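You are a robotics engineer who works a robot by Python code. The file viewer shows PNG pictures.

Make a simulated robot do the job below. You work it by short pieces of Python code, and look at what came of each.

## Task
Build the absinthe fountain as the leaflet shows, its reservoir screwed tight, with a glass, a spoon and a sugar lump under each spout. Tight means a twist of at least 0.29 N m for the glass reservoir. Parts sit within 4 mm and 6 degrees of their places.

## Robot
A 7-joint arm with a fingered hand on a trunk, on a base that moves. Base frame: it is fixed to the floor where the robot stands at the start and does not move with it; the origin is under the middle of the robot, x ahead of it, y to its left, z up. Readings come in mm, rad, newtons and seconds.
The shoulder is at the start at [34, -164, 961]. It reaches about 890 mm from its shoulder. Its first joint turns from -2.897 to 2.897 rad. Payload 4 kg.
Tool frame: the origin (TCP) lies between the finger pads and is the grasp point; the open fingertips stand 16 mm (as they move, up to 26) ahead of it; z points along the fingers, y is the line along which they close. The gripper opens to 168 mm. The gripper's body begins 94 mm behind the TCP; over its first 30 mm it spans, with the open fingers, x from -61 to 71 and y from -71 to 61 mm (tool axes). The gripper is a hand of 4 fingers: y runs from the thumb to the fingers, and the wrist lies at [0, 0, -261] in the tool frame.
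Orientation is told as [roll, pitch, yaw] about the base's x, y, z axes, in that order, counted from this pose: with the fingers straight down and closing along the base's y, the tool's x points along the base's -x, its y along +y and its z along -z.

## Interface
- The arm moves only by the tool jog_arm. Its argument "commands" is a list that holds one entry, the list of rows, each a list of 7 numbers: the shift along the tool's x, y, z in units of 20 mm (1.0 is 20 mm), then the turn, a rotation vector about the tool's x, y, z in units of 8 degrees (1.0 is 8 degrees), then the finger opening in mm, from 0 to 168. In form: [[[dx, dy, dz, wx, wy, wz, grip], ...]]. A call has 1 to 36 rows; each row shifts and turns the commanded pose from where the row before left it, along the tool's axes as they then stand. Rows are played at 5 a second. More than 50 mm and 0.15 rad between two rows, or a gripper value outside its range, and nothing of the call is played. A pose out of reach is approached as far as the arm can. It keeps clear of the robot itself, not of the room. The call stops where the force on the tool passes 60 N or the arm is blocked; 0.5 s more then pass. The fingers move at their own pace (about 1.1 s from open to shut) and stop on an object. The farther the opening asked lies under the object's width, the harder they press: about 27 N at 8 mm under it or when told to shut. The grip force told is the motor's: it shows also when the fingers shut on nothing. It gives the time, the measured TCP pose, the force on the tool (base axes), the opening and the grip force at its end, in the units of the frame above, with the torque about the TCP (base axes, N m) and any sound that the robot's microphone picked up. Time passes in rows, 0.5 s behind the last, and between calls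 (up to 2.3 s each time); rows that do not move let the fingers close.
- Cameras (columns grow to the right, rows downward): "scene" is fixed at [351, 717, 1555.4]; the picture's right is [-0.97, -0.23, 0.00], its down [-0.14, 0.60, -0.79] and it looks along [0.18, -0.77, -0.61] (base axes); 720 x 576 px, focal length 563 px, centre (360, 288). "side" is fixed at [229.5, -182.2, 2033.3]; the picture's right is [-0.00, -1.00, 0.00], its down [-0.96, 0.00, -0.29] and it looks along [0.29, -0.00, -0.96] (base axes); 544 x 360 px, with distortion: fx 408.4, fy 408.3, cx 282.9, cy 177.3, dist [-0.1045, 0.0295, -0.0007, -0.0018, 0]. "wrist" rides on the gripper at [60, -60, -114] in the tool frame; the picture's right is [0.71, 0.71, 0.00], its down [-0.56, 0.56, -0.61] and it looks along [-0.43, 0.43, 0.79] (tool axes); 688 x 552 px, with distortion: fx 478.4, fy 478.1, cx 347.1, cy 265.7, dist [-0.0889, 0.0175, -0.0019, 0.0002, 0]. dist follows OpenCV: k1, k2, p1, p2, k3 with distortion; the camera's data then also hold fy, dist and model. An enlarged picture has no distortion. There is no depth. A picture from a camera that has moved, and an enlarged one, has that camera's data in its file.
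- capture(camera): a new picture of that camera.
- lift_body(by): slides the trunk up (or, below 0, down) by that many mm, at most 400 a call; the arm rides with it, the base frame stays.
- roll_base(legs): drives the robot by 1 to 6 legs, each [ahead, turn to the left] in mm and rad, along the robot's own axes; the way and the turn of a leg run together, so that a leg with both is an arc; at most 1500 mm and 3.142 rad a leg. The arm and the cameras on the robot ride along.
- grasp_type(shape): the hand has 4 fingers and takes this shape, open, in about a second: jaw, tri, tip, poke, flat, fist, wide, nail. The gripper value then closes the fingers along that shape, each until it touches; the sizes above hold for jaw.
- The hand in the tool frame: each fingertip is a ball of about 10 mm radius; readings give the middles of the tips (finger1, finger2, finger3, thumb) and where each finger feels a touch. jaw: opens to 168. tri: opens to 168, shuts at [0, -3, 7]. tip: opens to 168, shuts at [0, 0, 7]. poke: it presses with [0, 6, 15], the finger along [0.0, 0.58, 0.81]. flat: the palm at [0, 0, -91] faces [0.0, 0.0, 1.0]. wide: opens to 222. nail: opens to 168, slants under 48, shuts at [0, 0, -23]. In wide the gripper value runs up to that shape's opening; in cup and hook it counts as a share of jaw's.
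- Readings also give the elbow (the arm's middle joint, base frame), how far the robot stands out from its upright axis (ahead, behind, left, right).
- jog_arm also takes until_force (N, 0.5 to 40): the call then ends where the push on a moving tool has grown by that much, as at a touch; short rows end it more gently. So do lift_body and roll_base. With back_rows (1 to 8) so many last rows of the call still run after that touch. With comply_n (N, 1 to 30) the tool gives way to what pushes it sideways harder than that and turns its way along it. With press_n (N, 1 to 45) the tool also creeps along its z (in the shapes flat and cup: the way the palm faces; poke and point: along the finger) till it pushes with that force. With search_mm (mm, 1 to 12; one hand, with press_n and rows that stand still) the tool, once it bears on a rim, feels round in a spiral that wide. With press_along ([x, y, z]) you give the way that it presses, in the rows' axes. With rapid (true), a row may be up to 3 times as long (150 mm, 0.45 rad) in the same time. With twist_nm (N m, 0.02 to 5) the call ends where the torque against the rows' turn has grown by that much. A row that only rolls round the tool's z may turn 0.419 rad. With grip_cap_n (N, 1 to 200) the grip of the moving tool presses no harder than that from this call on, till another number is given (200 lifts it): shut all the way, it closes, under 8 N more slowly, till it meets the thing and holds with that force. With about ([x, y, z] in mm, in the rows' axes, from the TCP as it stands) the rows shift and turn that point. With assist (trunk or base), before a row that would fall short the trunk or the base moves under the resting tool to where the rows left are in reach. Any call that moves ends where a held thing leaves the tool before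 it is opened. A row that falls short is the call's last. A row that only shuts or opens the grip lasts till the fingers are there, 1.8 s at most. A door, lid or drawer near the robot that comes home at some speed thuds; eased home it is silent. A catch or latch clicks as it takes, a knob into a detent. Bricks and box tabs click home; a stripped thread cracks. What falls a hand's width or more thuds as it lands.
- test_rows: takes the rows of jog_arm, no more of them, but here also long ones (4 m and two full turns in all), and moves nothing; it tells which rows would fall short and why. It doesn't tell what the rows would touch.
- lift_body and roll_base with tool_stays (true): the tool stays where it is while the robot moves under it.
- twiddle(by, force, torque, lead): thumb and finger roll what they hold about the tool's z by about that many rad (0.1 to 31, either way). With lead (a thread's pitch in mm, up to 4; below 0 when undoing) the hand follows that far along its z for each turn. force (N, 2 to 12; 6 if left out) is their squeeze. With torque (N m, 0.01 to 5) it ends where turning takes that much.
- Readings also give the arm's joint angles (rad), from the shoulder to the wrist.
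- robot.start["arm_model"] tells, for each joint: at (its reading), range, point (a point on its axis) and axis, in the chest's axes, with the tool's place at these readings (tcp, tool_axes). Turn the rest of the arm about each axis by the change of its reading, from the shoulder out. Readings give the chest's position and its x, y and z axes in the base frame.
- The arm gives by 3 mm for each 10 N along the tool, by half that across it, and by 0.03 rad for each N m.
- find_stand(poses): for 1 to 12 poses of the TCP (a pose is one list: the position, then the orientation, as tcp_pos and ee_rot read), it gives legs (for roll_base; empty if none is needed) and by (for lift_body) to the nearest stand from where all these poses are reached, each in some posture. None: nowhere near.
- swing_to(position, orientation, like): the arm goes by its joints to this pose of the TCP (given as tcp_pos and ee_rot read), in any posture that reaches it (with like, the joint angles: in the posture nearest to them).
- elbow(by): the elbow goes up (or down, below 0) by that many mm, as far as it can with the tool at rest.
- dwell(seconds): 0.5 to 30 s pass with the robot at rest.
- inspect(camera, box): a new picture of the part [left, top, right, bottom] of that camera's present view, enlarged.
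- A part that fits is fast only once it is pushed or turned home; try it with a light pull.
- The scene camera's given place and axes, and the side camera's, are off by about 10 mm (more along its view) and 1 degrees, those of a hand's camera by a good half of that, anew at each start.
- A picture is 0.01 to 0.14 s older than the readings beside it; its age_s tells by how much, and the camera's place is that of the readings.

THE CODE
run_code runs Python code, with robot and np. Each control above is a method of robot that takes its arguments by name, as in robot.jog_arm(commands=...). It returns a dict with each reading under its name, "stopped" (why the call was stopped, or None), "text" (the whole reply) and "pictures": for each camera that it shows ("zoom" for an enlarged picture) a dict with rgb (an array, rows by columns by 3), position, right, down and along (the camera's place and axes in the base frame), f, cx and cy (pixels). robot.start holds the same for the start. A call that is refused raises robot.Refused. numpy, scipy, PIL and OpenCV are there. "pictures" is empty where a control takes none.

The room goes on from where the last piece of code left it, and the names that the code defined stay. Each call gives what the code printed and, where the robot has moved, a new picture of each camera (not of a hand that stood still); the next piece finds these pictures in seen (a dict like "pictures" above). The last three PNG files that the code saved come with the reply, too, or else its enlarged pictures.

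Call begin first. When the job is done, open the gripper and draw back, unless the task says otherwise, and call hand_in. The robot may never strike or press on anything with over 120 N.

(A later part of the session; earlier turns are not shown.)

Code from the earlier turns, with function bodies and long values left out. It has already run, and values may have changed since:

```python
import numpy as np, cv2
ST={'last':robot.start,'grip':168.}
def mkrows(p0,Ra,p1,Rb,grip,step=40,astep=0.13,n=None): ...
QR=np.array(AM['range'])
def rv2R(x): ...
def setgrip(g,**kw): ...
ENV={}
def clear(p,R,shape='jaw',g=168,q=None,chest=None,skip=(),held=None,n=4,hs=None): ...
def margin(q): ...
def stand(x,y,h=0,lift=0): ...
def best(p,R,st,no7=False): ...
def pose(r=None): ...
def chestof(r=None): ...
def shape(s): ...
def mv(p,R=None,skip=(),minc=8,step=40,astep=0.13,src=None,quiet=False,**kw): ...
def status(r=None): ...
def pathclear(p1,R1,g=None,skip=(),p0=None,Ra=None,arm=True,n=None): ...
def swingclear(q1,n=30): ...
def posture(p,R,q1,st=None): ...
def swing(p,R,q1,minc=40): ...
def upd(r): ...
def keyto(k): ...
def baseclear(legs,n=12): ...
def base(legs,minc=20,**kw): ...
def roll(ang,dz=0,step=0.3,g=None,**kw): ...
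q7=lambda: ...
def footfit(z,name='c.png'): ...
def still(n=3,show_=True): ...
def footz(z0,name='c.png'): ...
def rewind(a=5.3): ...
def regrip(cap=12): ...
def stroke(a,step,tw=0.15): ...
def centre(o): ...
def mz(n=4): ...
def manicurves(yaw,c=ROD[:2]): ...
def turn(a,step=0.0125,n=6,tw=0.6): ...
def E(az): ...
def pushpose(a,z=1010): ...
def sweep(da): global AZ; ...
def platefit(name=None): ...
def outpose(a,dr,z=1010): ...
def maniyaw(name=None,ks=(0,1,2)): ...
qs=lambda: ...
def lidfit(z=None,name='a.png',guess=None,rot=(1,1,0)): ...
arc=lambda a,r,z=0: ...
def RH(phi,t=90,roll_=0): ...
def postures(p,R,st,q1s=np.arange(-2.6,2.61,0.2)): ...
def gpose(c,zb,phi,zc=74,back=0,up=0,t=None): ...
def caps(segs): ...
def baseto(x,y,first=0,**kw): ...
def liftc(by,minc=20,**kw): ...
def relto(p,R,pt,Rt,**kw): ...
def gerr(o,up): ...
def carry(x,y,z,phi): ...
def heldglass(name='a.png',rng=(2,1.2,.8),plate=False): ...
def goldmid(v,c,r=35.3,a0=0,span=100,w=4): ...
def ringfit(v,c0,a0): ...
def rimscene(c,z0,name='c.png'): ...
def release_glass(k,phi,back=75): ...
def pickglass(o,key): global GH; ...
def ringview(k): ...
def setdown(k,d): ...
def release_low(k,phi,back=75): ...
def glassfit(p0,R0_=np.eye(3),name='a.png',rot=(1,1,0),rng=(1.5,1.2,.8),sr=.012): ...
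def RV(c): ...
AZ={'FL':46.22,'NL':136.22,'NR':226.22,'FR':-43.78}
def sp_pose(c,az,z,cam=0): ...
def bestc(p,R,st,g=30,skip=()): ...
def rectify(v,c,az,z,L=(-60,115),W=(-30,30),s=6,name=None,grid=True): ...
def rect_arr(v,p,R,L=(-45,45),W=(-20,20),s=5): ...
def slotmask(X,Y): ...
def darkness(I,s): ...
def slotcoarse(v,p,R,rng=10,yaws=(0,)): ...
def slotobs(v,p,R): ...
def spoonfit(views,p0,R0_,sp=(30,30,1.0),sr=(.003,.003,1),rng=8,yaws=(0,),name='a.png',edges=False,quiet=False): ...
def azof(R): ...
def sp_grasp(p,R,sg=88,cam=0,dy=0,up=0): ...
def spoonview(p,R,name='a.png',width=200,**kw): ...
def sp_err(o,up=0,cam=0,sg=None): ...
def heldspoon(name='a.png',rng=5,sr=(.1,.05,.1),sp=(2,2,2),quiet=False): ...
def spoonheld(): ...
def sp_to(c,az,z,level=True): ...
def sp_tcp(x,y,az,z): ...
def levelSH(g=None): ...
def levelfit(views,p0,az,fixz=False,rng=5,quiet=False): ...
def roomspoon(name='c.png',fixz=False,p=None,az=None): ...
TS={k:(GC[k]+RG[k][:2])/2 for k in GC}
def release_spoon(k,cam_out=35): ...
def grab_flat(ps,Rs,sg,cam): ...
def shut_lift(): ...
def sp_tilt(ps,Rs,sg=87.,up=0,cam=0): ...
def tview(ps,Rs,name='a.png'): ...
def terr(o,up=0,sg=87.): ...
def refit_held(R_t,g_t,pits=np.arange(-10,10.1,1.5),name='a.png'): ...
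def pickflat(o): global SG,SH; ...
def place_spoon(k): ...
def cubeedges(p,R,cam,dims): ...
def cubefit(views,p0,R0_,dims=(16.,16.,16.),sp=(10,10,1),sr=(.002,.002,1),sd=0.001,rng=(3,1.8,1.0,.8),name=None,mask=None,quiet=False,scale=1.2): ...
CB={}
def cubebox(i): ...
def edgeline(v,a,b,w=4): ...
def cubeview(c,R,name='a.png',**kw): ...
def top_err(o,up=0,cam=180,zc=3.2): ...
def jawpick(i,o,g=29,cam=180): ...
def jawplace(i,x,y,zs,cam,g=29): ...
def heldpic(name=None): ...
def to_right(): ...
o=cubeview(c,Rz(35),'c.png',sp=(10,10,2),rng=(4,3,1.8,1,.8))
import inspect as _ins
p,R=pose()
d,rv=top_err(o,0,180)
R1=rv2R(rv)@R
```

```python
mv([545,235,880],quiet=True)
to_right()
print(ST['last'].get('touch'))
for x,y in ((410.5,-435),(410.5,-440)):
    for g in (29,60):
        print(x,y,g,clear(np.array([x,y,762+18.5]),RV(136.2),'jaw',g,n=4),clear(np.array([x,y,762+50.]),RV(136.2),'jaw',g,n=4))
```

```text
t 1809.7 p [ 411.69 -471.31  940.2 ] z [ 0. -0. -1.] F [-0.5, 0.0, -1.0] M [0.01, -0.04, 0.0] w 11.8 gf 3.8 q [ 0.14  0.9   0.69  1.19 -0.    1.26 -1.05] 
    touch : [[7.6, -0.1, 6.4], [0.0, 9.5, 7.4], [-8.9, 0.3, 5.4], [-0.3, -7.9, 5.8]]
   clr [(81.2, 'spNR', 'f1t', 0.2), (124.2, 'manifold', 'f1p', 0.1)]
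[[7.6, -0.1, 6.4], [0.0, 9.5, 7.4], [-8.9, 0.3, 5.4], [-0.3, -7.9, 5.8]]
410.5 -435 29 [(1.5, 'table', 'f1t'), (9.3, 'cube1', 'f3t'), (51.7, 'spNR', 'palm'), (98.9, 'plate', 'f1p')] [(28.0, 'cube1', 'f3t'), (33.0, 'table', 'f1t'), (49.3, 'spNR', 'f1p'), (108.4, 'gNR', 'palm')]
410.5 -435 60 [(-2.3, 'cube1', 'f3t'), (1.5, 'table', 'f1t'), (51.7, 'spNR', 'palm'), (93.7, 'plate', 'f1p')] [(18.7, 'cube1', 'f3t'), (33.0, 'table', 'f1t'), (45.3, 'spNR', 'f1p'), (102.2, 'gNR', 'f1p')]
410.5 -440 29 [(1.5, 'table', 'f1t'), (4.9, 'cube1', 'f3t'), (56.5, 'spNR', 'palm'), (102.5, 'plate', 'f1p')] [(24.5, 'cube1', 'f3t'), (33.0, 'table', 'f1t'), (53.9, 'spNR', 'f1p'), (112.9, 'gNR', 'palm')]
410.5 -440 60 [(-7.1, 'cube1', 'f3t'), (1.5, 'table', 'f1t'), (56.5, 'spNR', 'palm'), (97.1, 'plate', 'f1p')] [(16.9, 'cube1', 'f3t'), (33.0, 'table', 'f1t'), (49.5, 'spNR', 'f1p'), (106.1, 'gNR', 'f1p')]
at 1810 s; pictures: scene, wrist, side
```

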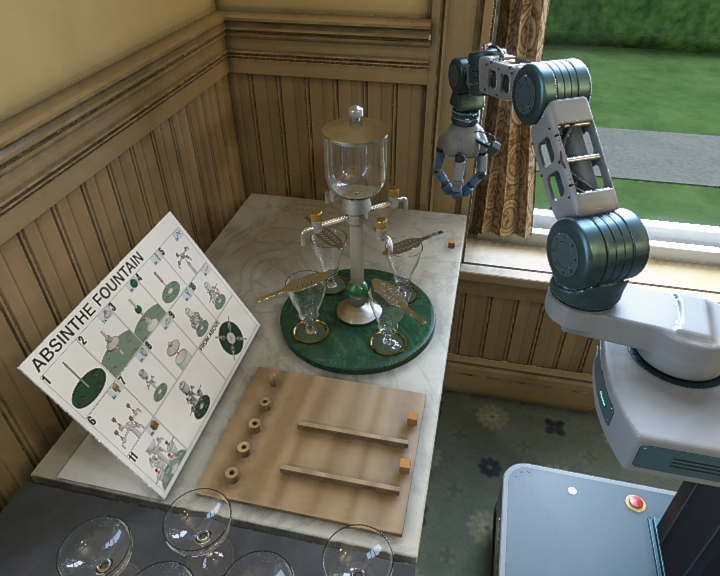

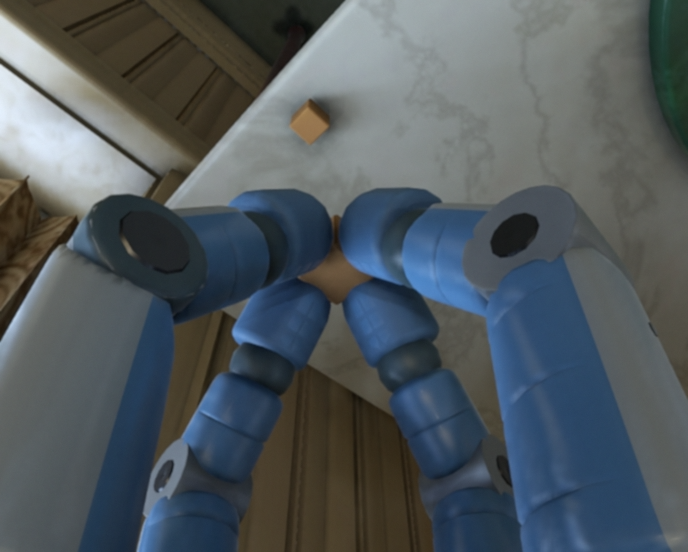

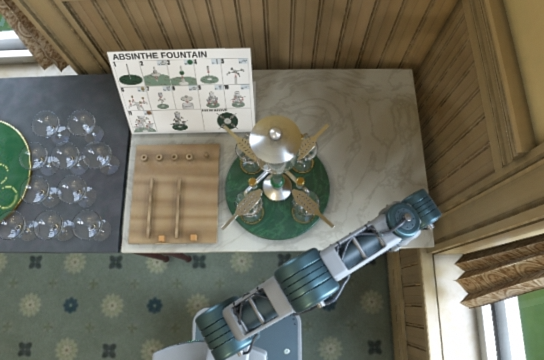

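```python
print(clear(np.array([410.5,-418,762+18.5]),RV(136.2),'jaw',29,n=4),clear(np.array([410.5,-418,762+52.]),RV(136.2),'jaw',60,n=4))
mv([410.5,-450,850],RV(136.2),quiet=True)
o=jawplace(0,410.5,-418,762,136.2)
```

```text
[(1.5, 'table', 'f1t'), (23.4, 'cube1', 'f3d'), (35.2, 'spNR', 'palm'), (87.2, 'plate', 'f1p')] [(29.9, 'spNR', 'f1p'), (30.5, 'cube1', 'f3t'), (35.0, 'table', 'f1t'), (88.8, 'gNR', 'f1p')]
t 1815.4 p [ 409.83 -419.11  781.5 ] z [-0.  0. -1.] F [0.4, 0.0, 0.8] M [-0.01, -0.04, 0.01] w 12.6 gf 3.4 q [-0.05  1.07  0.89  1.44  0.    0.81 -1.04] STOP: stopped in row 10: the force on the tool changed by as much as was asked; the commanded pose now lies on the row's line, as far along as the tool got
    touch : [[7.8, 0.3, 5.9], [-0.5, 8.7, 6.4], [-9.3, 0.4, 6.7], [-0.1, -7.7, 7.2]]
    stopped in row 10 : the force on the tool changed by as much as was asked; the commanded pose now lies on the row's line, as far along as the tool got
t 1815.9 p [ 409.83 -419.11  781.6 ] z [-0.  0. -1.] F [0.29, 0.08, 0.85] M [-0.01, 0.02, 0.01] w 12.6 gf 3.1 q [-0.05  1.07  0.89  1.44  0.    0.81 -1.04] 
    touch : [[8.3, 0.2, 5.8], [0.3, 9.1, 6.8], [-9.9, -0.2, 6.6], [-0.2, -7.7, 7.2]]
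cube [ 408.97 -420.07  771.43] yaw 1.7 tilt [-0.02 -0.06] dims [16.6 16.6 16.6] e 0.11 n 81
at 1821 s; pictures: scene, wrist, side, a.png
```

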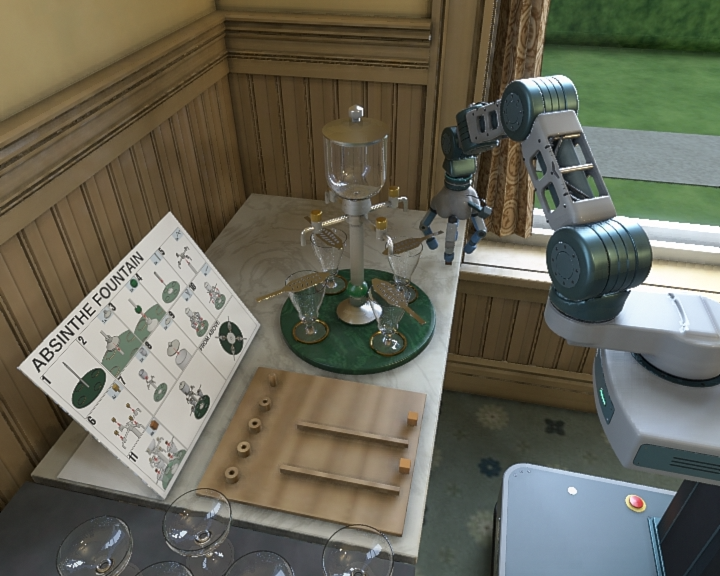

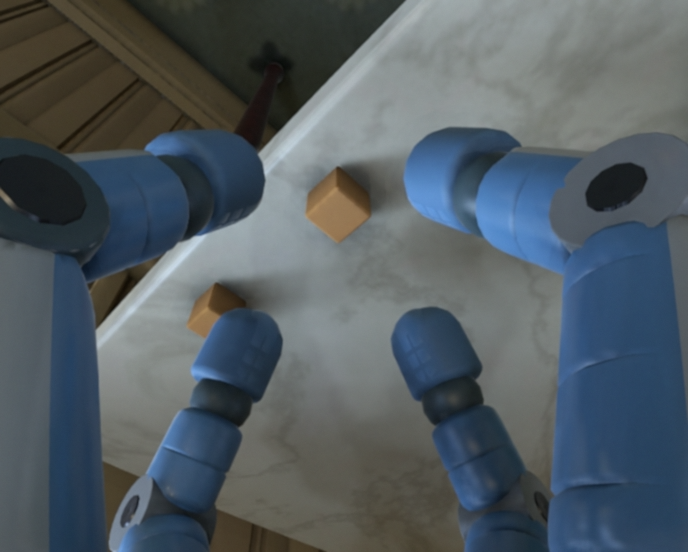

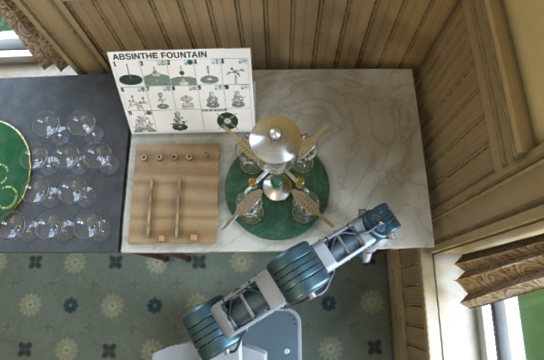

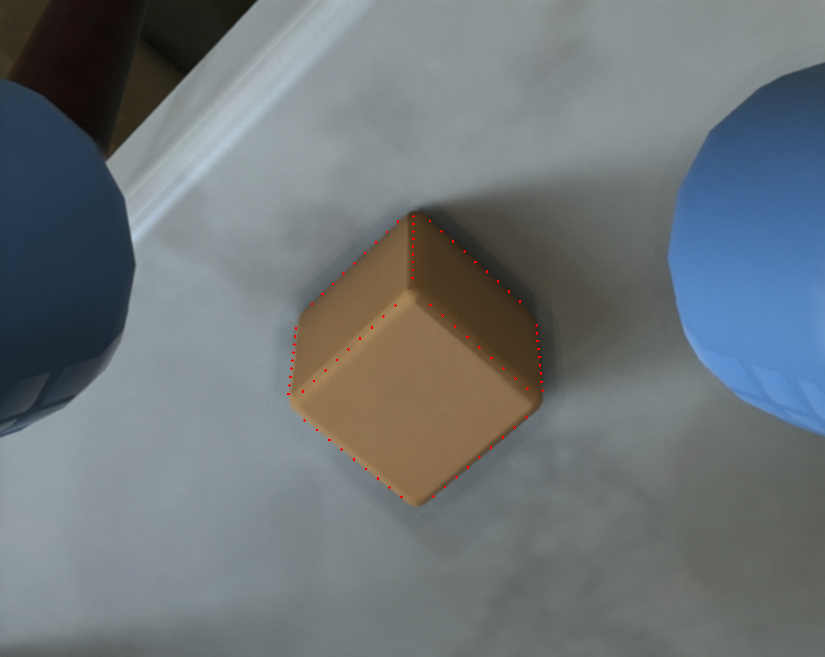

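```python
mv([405,-470,850],quiet=True)
mv([390,-470,960])
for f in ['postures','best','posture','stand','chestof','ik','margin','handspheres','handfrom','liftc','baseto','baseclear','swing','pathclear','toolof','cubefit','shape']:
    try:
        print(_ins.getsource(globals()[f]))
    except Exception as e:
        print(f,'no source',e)
print(list(ENV))
```

```text
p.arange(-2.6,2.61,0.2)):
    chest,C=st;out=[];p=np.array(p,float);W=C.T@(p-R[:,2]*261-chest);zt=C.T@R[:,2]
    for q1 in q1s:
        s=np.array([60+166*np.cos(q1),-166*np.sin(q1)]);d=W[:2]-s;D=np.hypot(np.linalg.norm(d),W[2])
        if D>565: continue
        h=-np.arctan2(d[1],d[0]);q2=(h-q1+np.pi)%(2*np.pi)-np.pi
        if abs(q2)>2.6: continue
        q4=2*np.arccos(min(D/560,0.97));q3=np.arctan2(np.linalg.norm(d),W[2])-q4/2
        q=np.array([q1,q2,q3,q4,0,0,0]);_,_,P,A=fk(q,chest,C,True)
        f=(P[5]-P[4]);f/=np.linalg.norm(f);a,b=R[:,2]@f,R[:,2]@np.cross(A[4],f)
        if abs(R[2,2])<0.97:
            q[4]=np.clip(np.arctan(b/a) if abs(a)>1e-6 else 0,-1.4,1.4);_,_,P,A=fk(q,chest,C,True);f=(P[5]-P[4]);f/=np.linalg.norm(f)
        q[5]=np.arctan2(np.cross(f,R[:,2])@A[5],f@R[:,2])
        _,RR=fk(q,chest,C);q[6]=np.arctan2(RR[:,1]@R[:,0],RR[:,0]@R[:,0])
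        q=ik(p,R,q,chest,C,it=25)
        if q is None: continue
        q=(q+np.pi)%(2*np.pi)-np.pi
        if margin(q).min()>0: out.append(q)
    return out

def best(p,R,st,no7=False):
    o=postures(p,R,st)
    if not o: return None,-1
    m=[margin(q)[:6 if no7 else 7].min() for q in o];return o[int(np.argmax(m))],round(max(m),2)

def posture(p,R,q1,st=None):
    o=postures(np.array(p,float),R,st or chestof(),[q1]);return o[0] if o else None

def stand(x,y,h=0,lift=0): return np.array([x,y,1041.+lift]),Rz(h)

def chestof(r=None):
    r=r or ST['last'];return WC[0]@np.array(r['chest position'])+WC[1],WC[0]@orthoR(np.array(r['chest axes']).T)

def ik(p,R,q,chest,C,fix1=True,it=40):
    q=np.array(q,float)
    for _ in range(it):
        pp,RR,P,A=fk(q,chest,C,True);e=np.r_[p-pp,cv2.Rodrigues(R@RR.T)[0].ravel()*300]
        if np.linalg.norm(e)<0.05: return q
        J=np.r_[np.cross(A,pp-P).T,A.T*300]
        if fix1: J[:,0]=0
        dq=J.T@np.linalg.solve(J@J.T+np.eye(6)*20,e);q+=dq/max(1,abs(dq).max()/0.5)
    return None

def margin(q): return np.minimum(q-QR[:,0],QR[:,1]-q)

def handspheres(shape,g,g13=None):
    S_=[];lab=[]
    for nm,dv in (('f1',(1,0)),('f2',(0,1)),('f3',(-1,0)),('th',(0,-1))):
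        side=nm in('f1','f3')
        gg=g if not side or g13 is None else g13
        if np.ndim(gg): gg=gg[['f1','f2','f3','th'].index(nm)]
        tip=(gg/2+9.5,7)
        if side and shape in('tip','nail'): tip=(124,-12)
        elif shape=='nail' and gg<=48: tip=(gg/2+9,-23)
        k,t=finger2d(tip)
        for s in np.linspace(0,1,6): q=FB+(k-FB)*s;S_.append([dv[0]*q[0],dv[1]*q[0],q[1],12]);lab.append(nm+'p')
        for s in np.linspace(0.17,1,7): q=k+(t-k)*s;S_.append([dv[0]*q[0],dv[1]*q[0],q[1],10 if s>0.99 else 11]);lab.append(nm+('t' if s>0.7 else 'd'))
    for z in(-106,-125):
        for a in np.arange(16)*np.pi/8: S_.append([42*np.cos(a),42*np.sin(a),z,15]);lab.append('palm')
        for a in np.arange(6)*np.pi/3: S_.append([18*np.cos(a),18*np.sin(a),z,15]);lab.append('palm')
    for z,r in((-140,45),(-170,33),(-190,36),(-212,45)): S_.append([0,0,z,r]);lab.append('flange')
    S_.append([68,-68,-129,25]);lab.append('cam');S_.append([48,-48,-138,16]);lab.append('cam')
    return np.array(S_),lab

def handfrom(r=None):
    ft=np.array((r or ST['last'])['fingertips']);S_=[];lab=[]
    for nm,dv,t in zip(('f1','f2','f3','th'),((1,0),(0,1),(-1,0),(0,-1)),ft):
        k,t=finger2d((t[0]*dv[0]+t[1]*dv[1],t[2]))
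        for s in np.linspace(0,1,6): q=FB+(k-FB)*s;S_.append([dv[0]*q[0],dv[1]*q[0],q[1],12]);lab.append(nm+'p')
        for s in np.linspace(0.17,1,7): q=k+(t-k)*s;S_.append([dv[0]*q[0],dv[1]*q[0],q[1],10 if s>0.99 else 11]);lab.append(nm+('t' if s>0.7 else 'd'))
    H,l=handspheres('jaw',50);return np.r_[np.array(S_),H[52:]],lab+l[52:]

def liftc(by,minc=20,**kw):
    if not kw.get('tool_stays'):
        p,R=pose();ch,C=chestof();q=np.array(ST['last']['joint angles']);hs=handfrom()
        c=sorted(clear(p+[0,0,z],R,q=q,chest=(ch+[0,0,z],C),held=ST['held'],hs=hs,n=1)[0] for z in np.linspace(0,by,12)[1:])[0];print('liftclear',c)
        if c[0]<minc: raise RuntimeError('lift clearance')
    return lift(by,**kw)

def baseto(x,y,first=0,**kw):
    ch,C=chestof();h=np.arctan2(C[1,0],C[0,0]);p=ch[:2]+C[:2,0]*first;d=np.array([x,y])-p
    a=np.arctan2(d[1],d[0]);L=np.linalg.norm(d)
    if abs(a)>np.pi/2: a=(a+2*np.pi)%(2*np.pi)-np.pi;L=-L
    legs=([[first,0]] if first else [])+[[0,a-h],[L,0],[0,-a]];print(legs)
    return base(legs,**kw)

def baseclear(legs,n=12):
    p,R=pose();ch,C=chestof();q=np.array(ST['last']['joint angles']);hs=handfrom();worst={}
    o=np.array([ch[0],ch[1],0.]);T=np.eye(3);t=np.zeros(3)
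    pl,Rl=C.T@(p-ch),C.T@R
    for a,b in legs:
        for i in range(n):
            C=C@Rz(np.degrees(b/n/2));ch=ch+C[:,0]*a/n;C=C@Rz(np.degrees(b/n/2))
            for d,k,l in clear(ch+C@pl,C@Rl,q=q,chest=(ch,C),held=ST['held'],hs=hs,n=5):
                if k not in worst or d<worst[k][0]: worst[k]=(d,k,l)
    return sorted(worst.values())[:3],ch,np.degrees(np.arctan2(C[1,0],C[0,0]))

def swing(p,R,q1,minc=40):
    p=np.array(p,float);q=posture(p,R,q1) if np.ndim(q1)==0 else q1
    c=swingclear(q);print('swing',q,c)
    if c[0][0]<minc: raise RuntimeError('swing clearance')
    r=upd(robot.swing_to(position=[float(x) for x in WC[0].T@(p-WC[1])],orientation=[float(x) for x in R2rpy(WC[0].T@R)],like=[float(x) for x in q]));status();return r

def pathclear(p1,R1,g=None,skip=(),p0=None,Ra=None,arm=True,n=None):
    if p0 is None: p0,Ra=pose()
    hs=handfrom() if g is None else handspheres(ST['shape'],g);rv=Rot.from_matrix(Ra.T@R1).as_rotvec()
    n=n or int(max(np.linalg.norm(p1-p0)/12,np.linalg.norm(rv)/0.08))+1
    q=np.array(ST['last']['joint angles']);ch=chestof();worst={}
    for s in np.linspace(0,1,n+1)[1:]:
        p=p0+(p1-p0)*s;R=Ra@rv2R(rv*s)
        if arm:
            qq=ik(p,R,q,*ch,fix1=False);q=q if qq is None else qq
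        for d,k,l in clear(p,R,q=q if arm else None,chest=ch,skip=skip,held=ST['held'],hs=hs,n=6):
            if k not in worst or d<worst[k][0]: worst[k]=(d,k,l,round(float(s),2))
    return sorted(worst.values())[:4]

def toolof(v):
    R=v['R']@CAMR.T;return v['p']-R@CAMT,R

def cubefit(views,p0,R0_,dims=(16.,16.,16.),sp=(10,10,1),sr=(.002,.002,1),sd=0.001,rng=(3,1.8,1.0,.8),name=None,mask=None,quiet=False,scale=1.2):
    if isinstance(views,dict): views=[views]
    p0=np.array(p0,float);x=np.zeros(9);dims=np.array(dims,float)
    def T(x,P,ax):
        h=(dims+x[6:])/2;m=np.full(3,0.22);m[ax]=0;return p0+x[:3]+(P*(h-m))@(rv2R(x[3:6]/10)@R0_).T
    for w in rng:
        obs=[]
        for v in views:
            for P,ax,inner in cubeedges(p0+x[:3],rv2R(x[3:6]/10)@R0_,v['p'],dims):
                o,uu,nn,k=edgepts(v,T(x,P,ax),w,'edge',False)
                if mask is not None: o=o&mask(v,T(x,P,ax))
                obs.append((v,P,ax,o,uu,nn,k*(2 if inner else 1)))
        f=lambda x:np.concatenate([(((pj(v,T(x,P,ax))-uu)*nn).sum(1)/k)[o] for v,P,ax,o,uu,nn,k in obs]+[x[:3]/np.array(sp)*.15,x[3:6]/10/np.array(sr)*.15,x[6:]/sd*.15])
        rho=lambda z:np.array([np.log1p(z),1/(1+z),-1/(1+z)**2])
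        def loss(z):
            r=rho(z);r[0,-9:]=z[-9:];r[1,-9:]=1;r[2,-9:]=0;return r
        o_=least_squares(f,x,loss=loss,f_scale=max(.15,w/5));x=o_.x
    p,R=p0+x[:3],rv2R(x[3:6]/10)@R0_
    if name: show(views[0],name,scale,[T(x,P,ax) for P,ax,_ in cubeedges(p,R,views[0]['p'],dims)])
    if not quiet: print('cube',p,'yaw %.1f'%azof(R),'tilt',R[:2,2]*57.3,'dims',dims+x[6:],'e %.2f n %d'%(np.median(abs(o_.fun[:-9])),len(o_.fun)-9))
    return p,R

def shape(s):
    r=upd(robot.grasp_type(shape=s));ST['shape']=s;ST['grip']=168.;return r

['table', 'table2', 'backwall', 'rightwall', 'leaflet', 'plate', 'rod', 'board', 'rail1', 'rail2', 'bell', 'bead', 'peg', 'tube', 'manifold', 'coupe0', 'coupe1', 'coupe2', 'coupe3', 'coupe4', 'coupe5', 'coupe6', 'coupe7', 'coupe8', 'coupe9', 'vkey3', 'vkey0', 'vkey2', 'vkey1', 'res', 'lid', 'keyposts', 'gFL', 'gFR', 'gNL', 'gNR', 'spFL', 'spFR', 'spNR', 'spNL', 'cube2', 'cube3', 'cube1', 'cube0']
at 1823 s; pictures: scene, wrist, side
```

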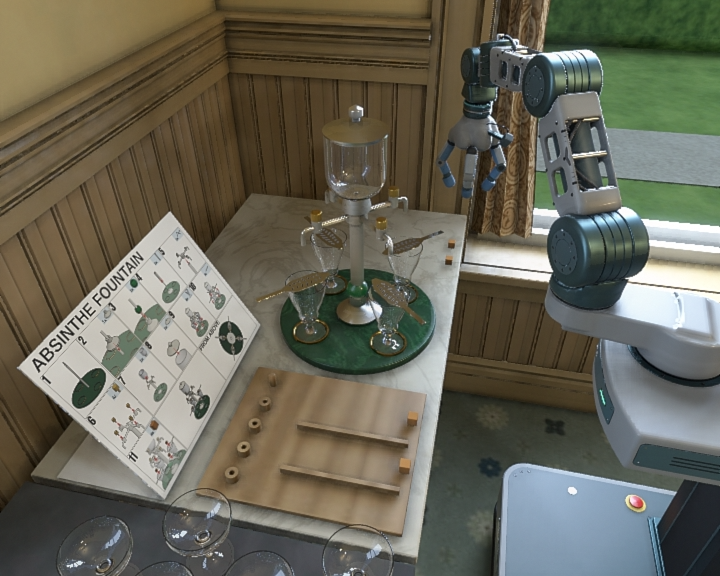

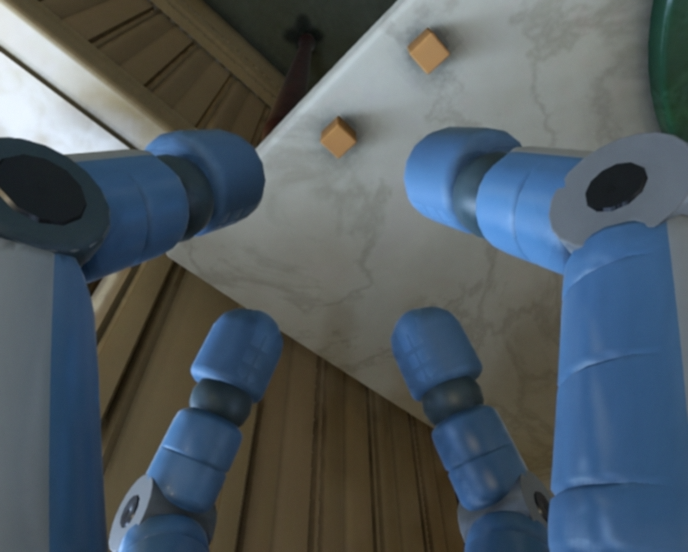

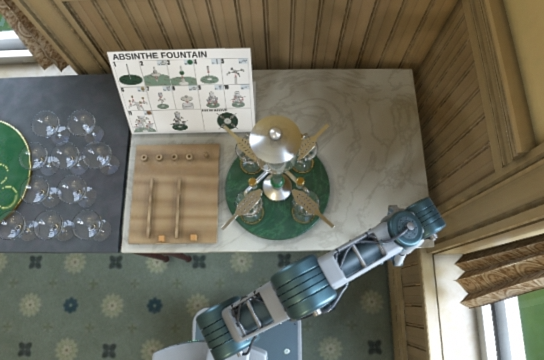

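```python
print(TS,AZ)
print(RH(0,85,45).round(2));print(RH(0,85,-45).round(2))
for rl in (45,-45):
    R=RH(0,85,rl);print(rl,'cam at',R@np.array([68,-68,-129]))
PHI={'FL':AZ['FL']-90,'NR':AZ['NR']-270,'FR':AZ['FR']+90,'NL':AZ['NL']-90};print(PHI)
def poses_for(rl):
    P={}
    for i in range(4):
        c=CB[i][0];R=RH(azof(CB[i][1]),85,rl);P['c%d'%i]=(c+[0,0,3.5]-R[:,2]*9,R)
    for k in PHI:
        R=RH(PHI[k],85,rl);P[k]=(np.r_[TS[k][:2],921]-R[:,2]*9,R)
    return P
for rl in (45,-45):
    P=poses_for(rl)
    for st in ((-160,-200,-420),(-160,-100,-420),(-160,-100,-500),(-200,-100,-500),(-120,-100,-500),(-160,-260,-500)):
        s=stand(st[0],st[1],0,st[2])
        print(rl,st,{k:best(p,R,s)[1] for k,(p,R) in P.items()})
```

```text
{'FL': array([656.6 , -83.63]), 'FR': array([ 659.55, -246.17]), 'NL': array([494.5 , -87.13]), 'NR': array([ 496.6 , -249.51])} {'FL': 46.22, 'NL': 136.22, 'NR': 226.22, 'FR': -43.78}
[[-0.   -0.09  1.  ]
 [-1.    0.    0.  ]
 [-0.   -1.   -0.09]]
[[ 0.09  0.    1.  ]
 [ 0.   -1.    0.  ]
 [ 1.    0.   -0.09]]
45 cam at [-122.58  -68.     78.98]
-45 cam at [-122.58   68.     78.98]
{'FL': -43.78, 'NR': -43.78, 'FR': 46.22, 'NL': 46.22}
45 (-160, -200, -420) {'c0': np.float64(0.12), 'c1': np.float64(0.29), 'c2': np.float64(0.26), 'c3': np.float64(0.26), 'FL': -1, 'NR': np.float64(0.14), 'FR': -1, 'NL': np.float64(0.2)}
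45 (-160, -100, -420) {'c0': np.float64(0.3), 'c1': np.float64(0.28), 'c2': np.float64(0.13), 'c3': np.float64(0.24), 'FL': -1, 'NR': np.float64(0.07), 'FR': -1, 'NL': np.float64(0.11)}
45 (-160, -100, -500) {'c0': np.float64(0.05), 'c1': np.float64(0.01), 'c2': np.float64(0.0), 'c3': np.float64(0.0), 'FL': -1, 'NR': np.float64(0.28), 'FR': -1, 'NL': -1}
45 (-200, -100, -500) {'c0': np.float64(0.03), 'c1': np.float64(0.08), 'c2': -1, 'c3': np.float64(0.01), 'FL': -1, 'NR': np.float64(0.31), 'FR': -1, 'NL': -1}
45 (-120, -100, -500) {'c0': np.float64(0.05), 'c1': np.float64(0.03), 'c2': -1, 'c3': -1, 'FL': -1, 'NR': np.float64(0.25), 'FR': -1, 'NL': np.float64(0.14)}
45 (-160, -260, -500) {'c0': -1, 'c1': np.float64(0.02), 'c2': np.float64(0.03), 'c3': -1, 'FL': -1, 'NR': -1, 'FR': -1, 'NL': np.float64(0.28)}
-45 (-160, -200, -420) {'c0': np.float64(0.61), 'c1': np.float64(0.76), 'c2': np.float64(0.73), 'c3': np.float64(0.72), 'FL': -1, 'NR': np.float64(0.6), 'FR': -1, 'NL': np.float64(0.71)}
-45 (-160, -100, -420) {'c0': np.float64(0.76), 'c1': np.float64(0.65), 'c2': np.float64(0.48), 'c3': np.float64(0.72), 'FL': -1, 'NR': np.float64(0.92), 'FR': -1, 'NL': np.float64(0.4)}
-45 (-160, -100, -500) {'c0': np.float64(0.79), 'c1': np.float64(0.64), 'c2': np.float64(0.63), 'c3': np.float64(0.85), 'FL': -1, 'NR': np.float64(0.75), 'FR': -1, 'NL': -1}
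-45 (-200, -100, -500) {'c0': np.float64(0.86), 'c1': np.float64(0.69), 'c2': np.float64(0.75), 'c3': np.float64(0.98), 'FL': -1, 'NR': np.float64(0.61), 'FR': -1, 'NL': -1}
-45 (-120, -100, -500) {'c0': np.float64(0.7), 'c1': np.float64(0.57), 'c2': np.float64(0.58), 'c3': np.float64(0.81), 'FL': -1, 'NR': np.float64(0.85), 'FR': -1, 'NL': np.float64(0.14)}
-45 (-160, -260, -500) {'c0': np.float64(0.6), 'c1': np.float64(0.74), 'c2': np.float64(0.84), 'c3': np.float64(0.6), 'FL': -1, 'NR': -1, 'FR': -1, 'NL': np.float64(0.74)}
at 1823 s; pictures: none, as the robot has not moved
```

```python
P=poses_for(-45)
import time
t0=time.time()
def bestq(p,R,s,q1s=np.arange(-2.4,2.41,0.4)):
    o=postures(p,R,s,q1s)
    if not o: return None,-1
    m=[margin(q).min() for q in o];return o[int(np.argmax(m))],round(float(max(m)),2)
for grp,ys in ((('c2','c3','FL','NR'),(-36,-100)),(('c0','c1','FR','NL'),(-200,-260,-320))):
    for x in (-110,-57,0):
        for y in ys:
            for z in (-350,-450):
                s=stand(x,y,0,z)
                print(x,y,z,{k:bestq(*P[k],s)[1] for k in grp})
print(time.time()-t0)
```

```text
-110 -36 -350 {'c2': 0.15, 'c3': 0.38, 'FL': 0.59, 'NR': 0.66}
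-110 -36 -450 {'c2': 0.31, 'c3': 0.51, 'FL': -1, 'NR': 1.07}
-110 -100 -350 {'c2': 0.26, 'c3': 0.46, 'FL': 0.33, 'NR': 0.83}
-110 -100 -450 {'c2': 0.5, 'c3': 0.61, 'FL': -1, 'NR': 0.89}
-57 -36 -350 {'c2': 0.06, 'c3': 0.34, 'FL': 0.6, 'NR': 0.54}
-57 -36 -450 {'c2': 0.13, 'c3': 0.46, 'FL': 0.4, 'NR': 0.91}
-57 -100 -350 {'c2': 0.3, 'c3': 0.46, 'FL': 0.42, 'NR': 0.63}
-57 -100 -450 {'c2': 0.32, 'c3': 0.46, 'FL': 0.18, 'NR': 0.85}
0 -36 -350 {'c2': -1, 'c3': 0.14, 'FL': 0.64, 'NR': 0.39}
0 -36 -450 {'c2': -1, 'c3': 0.39, 'FL': 0.53, 'NR': 0.66}
0 -100 -350 {'c2': 0.09, 'c3': 0.29, 'FL': 0.46, 'NR': 0.46}
0 -100 -450 {'c2': 0.35, 'c3': 0.46, 'FL': 0.31, 'NR': 0.71}
-110 -200 -350 {'c0': 0.43, 'c1': 0.46, 'FR': 0.18, 'NL': 0.74}
-110 -200 -450 {'c0': 0.5, 'c1': 0.65, 'FR': -1, 'NL': 0.71}
-110 -260 -350 {'c0': 0.23, 'c1': 0.46, 'FR': 0.34, 'NL': 0.84}
-110 -260 -450 {'c0': 0.45, 'c1': 0.53, 'FR': -1, 'NL': 0.86}
-110 -320 -350 {'c0': 0.12, 'c1': 0.26, 'FR': 0.51, 'NL': 0.71}
-110 -320 -450 {'c0': 0.27, 'c1': 0.47, 'FR': -1, 'NL': 1.06}
-57 -200 -350 {'c0': 0.34, 'c1': 0.46, 'FR': 0.28, 'NL': 0.64}
-57 -200 -450 {'c0': 0.46, 'c1': 0.49, 'FR': -1, 'NL': 0.73}
-57 -260 -350 {'c0': 0.25, 'c1': 0.39, 'FR': 0.44, 'NL': 0.67}
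-57 -260 -450 {'c0': 0.28, 'c1': 0.46, 'FR': 0.19, 'NL': 0.87}
-57 -320 -350 {'c0': 0.03, 'c1': 0.28, 'FR': 0.61, 'NL': 0.55}
-57 -320 -450 {'c0': 0.07, 'c1': 0.33, 'FR': 0.41, 'NL': 0.91}
0 -200 -350 {'c0': 0.14, 'c1': 0.35, 'FR': 0.31, 'NL': 0.6}
0 -200 -450 {'c0': 0.39, 'c1': 0.46, 'FR': -1, 'NL': 0.76}
0 -260 -350 {'c0': 0.04, 'c1': 0.19, 'FR': 0.47, 'NL': 0.5}
0 -260 -450 {'c0': 0.29, 'c1': 0.43, 'FR': 0.33, 'NL': 0.74}
0 -320 -350 {'c0': -1, 'c1': 0.07, 'FR': 0.64, 'NL': 0.42}
0 -320 -450 {'c0': -1, 'c1': 0.32, 'FR': 0.54, 'NL': 0.68}
6.577357292175293
at 1823 s; pictures: none, as the robot has not moved
```

```python
mv([330,-420,1000],RV(130),quiet=True)
mv([300,-250,1030],RV(90))
print(baseclear([[-110,0]]))
base([[-110,0]]);status()
print(chestof())
```

```text
t 1826.3 p [ 298.86 -248.32 1029.8 ] z [-0. -0. -1.] F [-0.2, 1.3, -0.1] M [0.01, 0.02, 0.01] w 58.7 gf 0.2 q [-0.31  1.41 -0.09  1.95  0.    1.27 -0.29] 
   clr [(113.1, 'spNR', 'f2t', 0.4), (142.5, 'manifold', 'f1p', 0.67)]
([(149.8, 'spNR', 'f2t'), (160.1, 'manifold', 'f1d'), (161.9, 'vkey2', 'f1p')], array([-166.04,  -38.68, 1076.71]), np.float64(0.31478672756619724))
baseclear ([(149.8, 'spNR', 'f2t'), (160.1, 'manifold', 'f1d'), (161.9, 'vkey2', 'f1p')], array([-166.04,  -38.68, 1076.71]), np.float64(0.31478672756619724))
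base [-168.1, -38.6, 0.006] None [422.0, 264.0, 267.0, 282.0]
t 1827.7 p [ 189.97 -252.13 1031.5 ] z [ 0.  0. -1.] F [-0.4, 0.3, 0.5] M [0.01, 0.01, -0.03] w 58.7 gf 0.0 q [-0.31  1.41 -0.08  1.95 -0.    1.27 -0.29] 
(array([-165.75,  -38.09, 1075.9 ]), array([[ 1.  , -0.01, -0.  ],
       [ 0.01,  1.  , -0.  ],
       [ 0.  , -0.  ,  1.  ]]))
at 1828 s; pictures: scene, wrist, side
```

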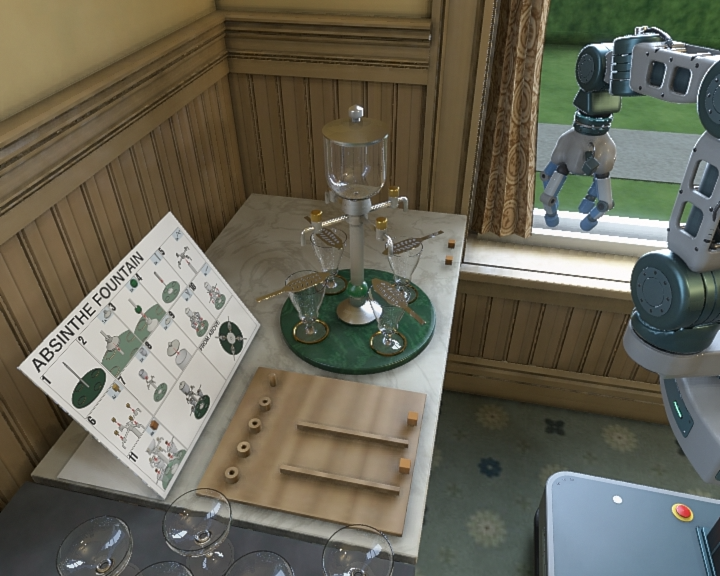

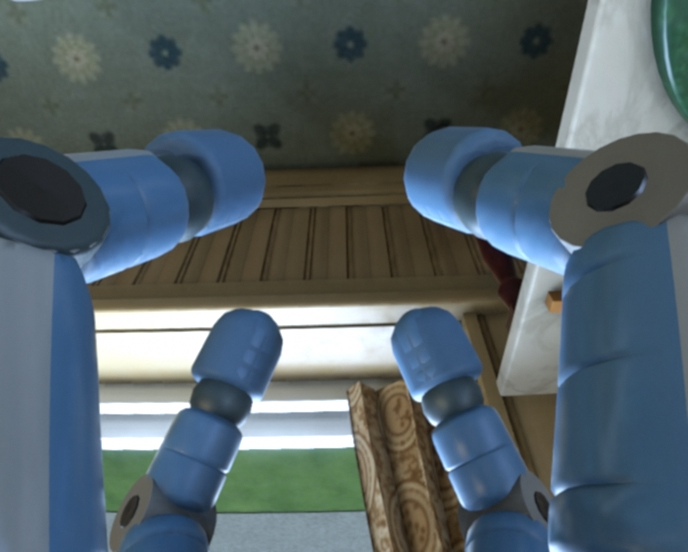

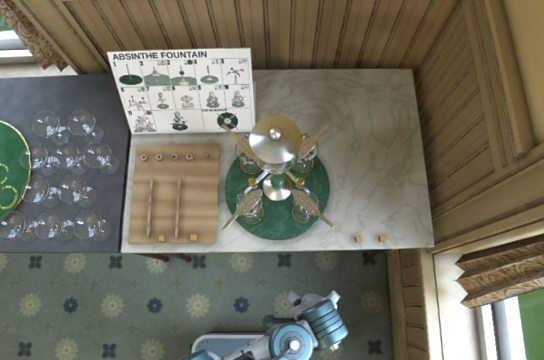

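```python
shape('tip');setgrip(30,grip_cap_n=1.5);still(3)
print(ST['last']['fingertips'])
liftc(-400);status();print(chestof()[0])
pT=np.array([300,60,900.]);RT=RH(0,85,-45)
print(pathclear(pT,RT))
p0,Ra=pose()
print(robot.test_rows(commands=[[[float(x) for x in a] for a in mkrows(p0,Ra,pT,RT,30,n=25)]])['text'])
for q in postures(pT,RT,chestof()): print(q,margin(q).min())
```

```text
t 1832.2 p [ 188.67 -250.93 1029.5 ] z [ 0.  0. -1.] F [0.06, 0.01, -0.11] M [0.0, 0.03, -0.02] w 29.1 gf 0.1 q [-0.31  1.41 -0.08  1.95 -0.    1.27 -0.29] 
[[123.9, -0.7, -13.1], [0.1, 24.8, 7.1], [-123.4, 0.5, -12.7], [-0.4, -24.5, 6.2]]
liftclear (91.1, 'table', 'f1t')
lift [-160.0, 430.0] None
t 1837.5 p [ 190.37 -250.63  630.9 ] z [ 0.  0. -1.] F [0.0, 0.2, 0.3] M [-0.04, -0.01, -0.02] w 29.1 gf 0.1 q [-0.31  1.4  -0.08  1.96 -0.    1.27 -0.29] 
[-166.15  -38.19  677.4 ]
[(58.6, 'table', 'f1t', 0.31), (90.2, 'spNL', 'f1t', 0.64), (98.9, 'plate', 'f1t', 0.31), (112.7, 'board', 'f3t', 1.0)]
would fall short: row 24, 25 (row 24: the arm would meet the robot's body; short by 6.0 mm and 0.017 rad; another posture of the arm reaches the last pose; with assist the robot looks for a place from which the rows are in reach)
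fingertips at the last pose, as now bent (base frame): [[298.0, 59.0, 1024.0], [307.0, 34.0, 898.0], [276.0, 60.0, 777.0], [307.0, 83.0, 898.0]]
[-1.8   2.33 -0.47  2.19 -0.52 -0.04  1.5 ] 0.026605379726980516
[-1.6   2.33 -0.57  2.25 -0.72  0.    1.5 ] 0.02902024453451446
[-0.8   0.38 -1.22  2.47  0.46  0.38  1.43] 0.09286022234668456
[-0.6   0.65 -1.3   2.49 -0.05  0.47  1.59] 0.0782161483427628
at 1837 s; pictures: scene, wrist, side
```

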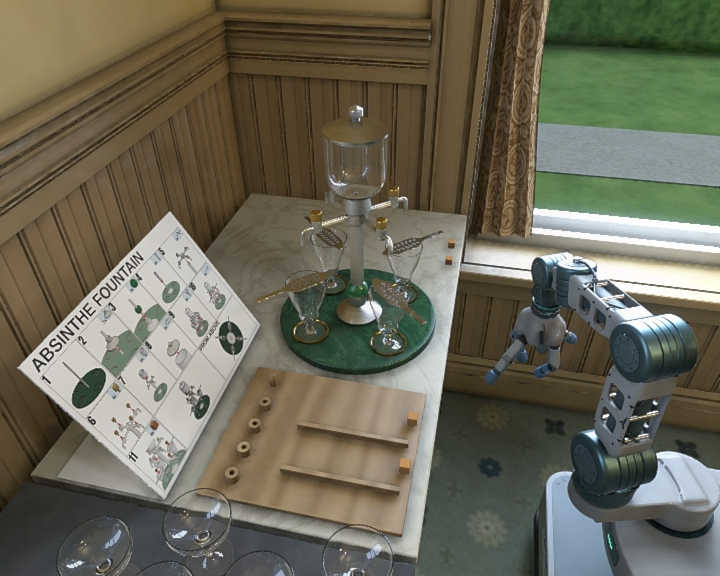

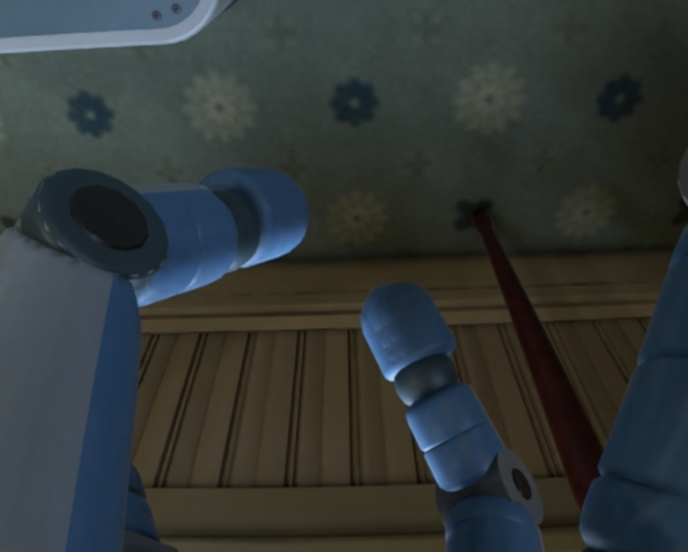

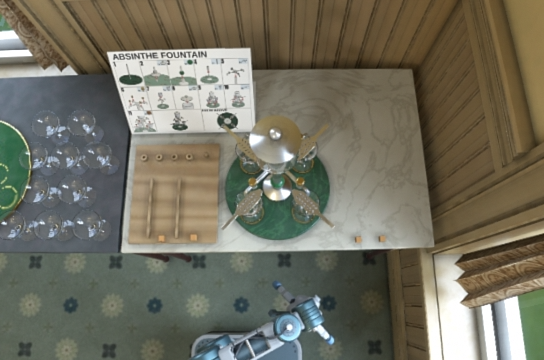

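```python
np.set_printoptions(precision=2,suppress=True,linewidth=160)
Q1=np.arange(-2.4,2.41,0.3)
def listq(nm,p,R,s):
    o=postures(p,R,s,Q1);print(nm,' '.join('%.1f:%.2f(q%d)'%(q[0],margin(q).min(),margin(q).argmin()+1) for q in o))
for st in ((-230,-38,-390),(-166,-38,-390),(-90,-38,-390)):
    s=stand(st[0],st[1],0,st[2]);print(st)
    for k in ('c2','c3'):
        listq(k,*P[k],s);listq(k+'ret',P[k][0]+[-60,0,15],P[k][1],s);listq(k+'up',P[k][0]+[-60,0,160],P[k][1],s)
    for k in ('FL','NR'):
        listq(k,*P[k],s);listq(k+'pre',P[k][0]-P[k][1][:,2]*100,P[k][1],s)
print(QR)
```

```text
(-230, -38, -390)
c2 -2.1:0.17(q2) -1.8:0.39(q2) -1.5:0.51(q4) -1.2:0.31(q4) -0.9:0.15(q4) -0.6:0.05(q4) -0.3:0.03(q4) -0.0:0.10(q4) 0.3:0.25(q4) 0.6:0.36(q5) 0.9:0.39(q2) 1.2:0.17(q2)
c2ret -2.1:0.15(q2) -1.8:0.34(q2) -1.5:0.32(q4) -1.2:0.15(q4) -0.9:0.01(q4) -0.0:0.02(q4) 0.3:0.08(q5) 0.6:0.15(q5) 0.9:0.19(q2)
c2up -2.1:0.15(q2) -1.8:0.35(q2) -1.5:0.57(q2) -1.2:0.65(q4) -0.9:0.54(q4) -0.6:0.49(q4) -0.3:0.20(q5) -0.0:0.04(q5) 0.3:0.05(q5) 0.6:0.13(q5) 0.9:0.19(q2)
c3 -2.4:0.24(q2) -2.1:0.48(q2) -1.8:0.71(q4) -1.5:0.50(q4) -1.2:0.32(q4) -0.9:0.21(q4) -0.6:0.18(q4) -0.3:0.25(q4) -0.0:0.23(q5) 0.3:0.21(q5) 0.6:0.24(q5) 0.9:0.25(q2) 1.2:0.03(q2)
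c3ret -2.4:0.30(q2) -2.1:0.54(q2) -1.8:0.49(q4) -1.5:0.31(q4) -1.2:0.16(q4) -0.9:0.08(q4) -0.6:0.08(q4) -0.3:0.06(q5) -0.0:0.01(q5) 0.3:0.03(q5) 0.6:0.08(q5) 0.9:0.09(q2)
c3up -2.4:0.30(q2) -2.1:0.53(q2) -1.8:0.81(q2) -1.5:0.79(q4) -1.2:0.67(q4) -0.9:0.61(q5) -0.6:0.22(q5) -0.3:0.02(q5) 0.6:0.03(q5) 0.9:0.08(q5)
FL 
FLpre 
NR -1.2:0.61(q4) -0.9:1.01(q5) -0.6:0.94(q5) -0.3:0.79(q5) -0.0:0.60(q5) 0.3:0.42(q5) 0.6:0.29(q5) 0.9:0.22(q5)
NRpre -1.5:0.65(q2) -1.2:0.90(q5) -0.9:0.84(q5) -0.6:0.70(q5) -0.3:0.46(q5) -0.0:0.22(q5) 0.3:0.05(q5)
(-166, -38, -390)
c2 -2.1:0.15(q2) -1.8:0.34(q2) -1.5:0.27(q4) -1.2:0.10(q4) 0.3:0.06(q5) 0.6:0.13(q5) 0.9:0.17(q2)
c2ret -2.1:0.12(q2) -1.8:0.26(q2) -1.5:0.11(q4)
c2up -2.1:0.12(q2) -1.8:0.27(q2) -1.5:0.41(q2) -1.2:0.53(q2) -0.9:0.43(q5)
c3 -2.4:0.30(q2) -2.1:0.54(q2) -1.8:0.44(q4) -1.5:0.26(q4) -1.2:0.11(q4) -0.9:0.03(q4) -0.6:0.03(q4) -0.3:0.04(q5) 0.3:0.01(q5) 0.6:0.07(q5) 0.9:0.08(q2)
c3ret -2.4:0.38(q2) -2.1:0.44(q4) -1.8:0.26(q4) -1.5:0.10(q4)
c3up -2.4:0.38(q2) -2.1:0.62(q2) -1.8:0.75(q4) -1.5:0.62(q4) -1.2:0.57(q4) -0.9:0.01(q5)
FL 
FLpre -0.9:0.29(q5) -0.6:0.17(q5) -0.3:0.03(q5)
NR -1.5:0.47(q2) -1.2:0.74(q2) -0.9:1.06(q2) -0.6:0.89(q4) -0.3:0.78(q4) -0.0:0.57(q5) 0.3:0.34(q5) 0.6:0.20(q5) 0.9:0.14(q5) 1.2:0.13(q5)
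NRpre -2.1:0.13(q2) -1.8:0.35(q2) -1.5:0.60(q2) -1.2:0.89(q2) -0.9:0.76(q4) -0.6:0.65(q4) -0.3:0.34(q5) -0.0:0.01(q5)
(-90, -38, -390)
c2 -2.1:0.10(q2) -1.8:0.17(q4) -1.5:0.02(q4)
c2ret -2.1:0.03(q2) -1.8:0.01(q2)
c2up -2.1:0.04(q2) -1.8:0.01(q2) -0.9:0.34(q3)
c3 -2.4:0.41(q2) -2.1:0.35(q4) -1.8:0.17(q4) -1.5:0.02(q4)
c3ret -2.4:0.36(q4) -2.1:0.19(q4) -1.8:0.04(q4)
c3up -2.4:0.46(q1) -2.1:0.69(q4) -1.8:0.58(q4) -1.5:0.32(q5)
FL -1.2:0.51(q4) -0.9:0.51(q5) -0.6:0.38(q5) -0.3:0.22(q5) -0.0:0.08(q5)
FLpre -1.5:0.39(q5) -1.2:0.35(q5) -0.9:0.23(q5) -0.6:0.07(q5)
NR -1.8:0.15(q2) -1.5:0.37(q2) -1.2:0.62(q2) -0.9:0.80(q4) -0.6:0.64(q4) -0.3:0.55(q4) -0.0:0.47(q5) 0.3:0.14(q5) 0.6:0.00(q5) 1.2:0.01(q5) 1.5:0.07(q5) 1.8:0.02(q2)
NRpre -2.1:0.09(q2) -1.8:0.29(q2) -1.5:0.51(q2) -1.2:0.68(q4) -0.9:0.55(q4) -0.6:0.48(q4)
[[-2.86  2.86]
 [-2.36  2.36]
 [-1.47  2.06]
 [ 0.03  2.57]
 [-1.47  1.47]
 [-2.01  2.01]
 [-3.    3.  ]]
at 1837 s; pictures: none, as the robot has not moved
```

```python
base([[-90,0]]);print(chestof()[0])
pT=np.array([290,190,900.]);RT=RH(1.9,85,-45)
listq('T',pT,RT,chestof())
q=posture(pT,RT,-1.6);print(q,swingclear(q))
swing(pT,RT,q,minc=60)
print(chestof()[0])
```

```text
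baseclear ([(96.9, 'table', 'f1t'), (163.2, 'plate', 'f1p'), (194.9, 'spNR', 'j6')], array([-256.14,  -38.7 ,  677.4 ]), np.float64(0.3262462190597767))
base [-253.9, -36.2, 0.006] None [460.0, 256.0, 267.0, 317.0]
[-256.25  -38.48  678.5 ]
T -2.4:0.32(q2) -2.1:0.56(q2) -1.8:0.61(q4) -1.5:0.44(q4) -1.2:0.33(q4) -0.9:0.29(q4) -0.6:0.06(q5) 0.9:0.03(q2)
[-1.6   1.29 -0.32  2.07  0.28 -0.09  1.62] [(-7.5, 'table', 'f1t', 0.45), (40.9, 'board', 'f1t', 0.55), (48.6, 'plate', 'f1t', 0.48)]
swing [-1.6   1.29 -0.32  2.07  0.28 -0.09  1.62] [(-7.5, 'table', 'f1t', 0.45), (40.9, 'board', 'f1t', 0.55), (48.6, 'plate', 'f1t', 0.48)]
Traceback (most recent call last):
  File "code284", line 5, in <module>
    swing(pT,RT,q,minc=60)
    ~~~~~^^^^^^^^^^^^^^^^^
  File "code66", line 14, in swing
    if c[0][0]<minc: raise RuntimeError('swing clearance')
                     ^^^^^^^^^^^^^^^^^^^^^^^^^^^^^^^^^^^^^
RuntimeError: swing clearance
at 1839 s; pictures: scene, wrist, side
```

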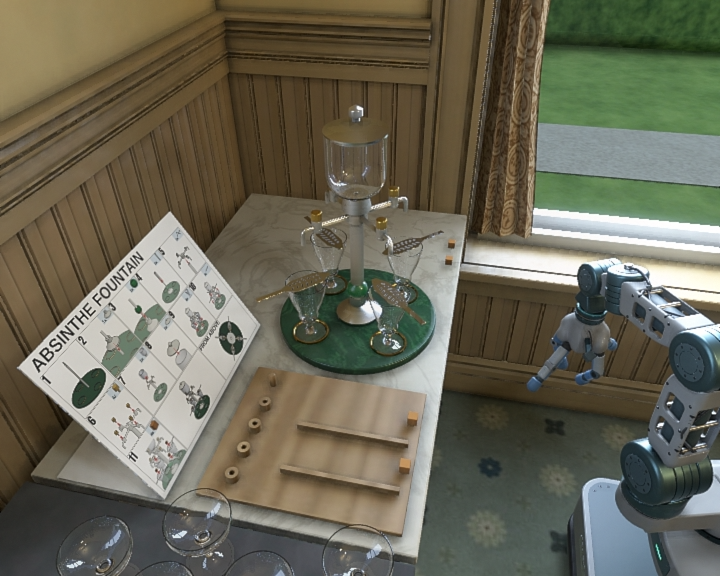

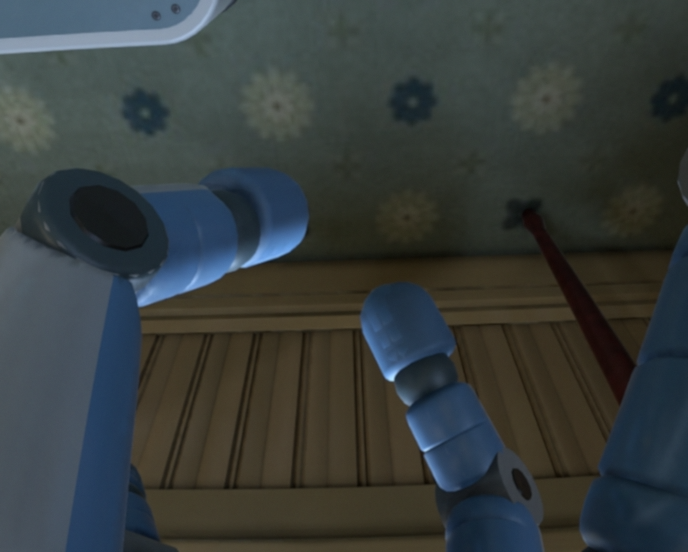

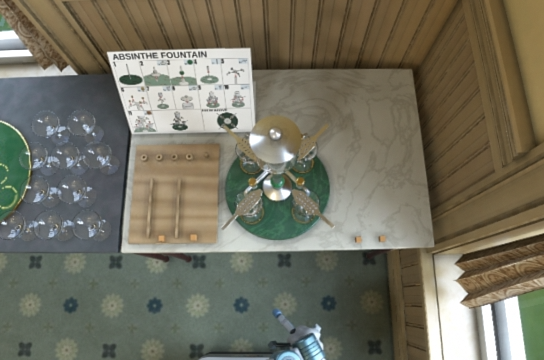

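```python
mv([100,120,720],RH(1.9,10,-45),minc=40)
mv([200,190,850],RH(1.9,50,-45),minc=40)
listq('now',*pose(),chestof())
pT=np.array([290,190,930.]);RT=RH(1.9,85,-45)
q=posture(pT,RT,-1.6);print(q,swingclear(q))
```

```text
t 1841.0 p [100.8  122.38 717.3 ] z [ 0.17  0.01 -0.99] F [0.4, 0.2, 0.5] M [-0.02, -0.01, -0.02] w 29.1 gf 0.1 q [-1.22  1.25 -0.48  2.   -0.08  1.44  1.6 ] 
   clr [(142.2, 'table', 'f1t', 1.0), (168.2, 'board', 'f1t', 1.0)]
t 1843.5 p [199.83 189.68 851.  ] z [ 0.77  0.03 -0.64] F [-0.3, 0.3, 0.1] M [-0.01, -0.03, 0.0] w 29.1 gf 0.1 q [-1.41  0.83 -0.46  1.83  0.67  0.87  1.41] 
   clr [(130.8, 'table', 'f1t', 0.27), (152.7, 'board', 'f1t', 0.33)]
now -2.4:0.38(q2) -2.1:0.62(q2) -1.8:0.89(q4) -1.5:0.76(q4) -1.2:0.42(q5)
[-1.6   1.29 -0.32  1.97  0.28  0.02  1.59] [(103.7, 'table', 'f3t', 1.0), (124.6, 'board', 'f3t', 1.0), (125.8, 'cube3', 'f3t', 1.0)]
at 1844 s; pictures: scene, wrist, side
```

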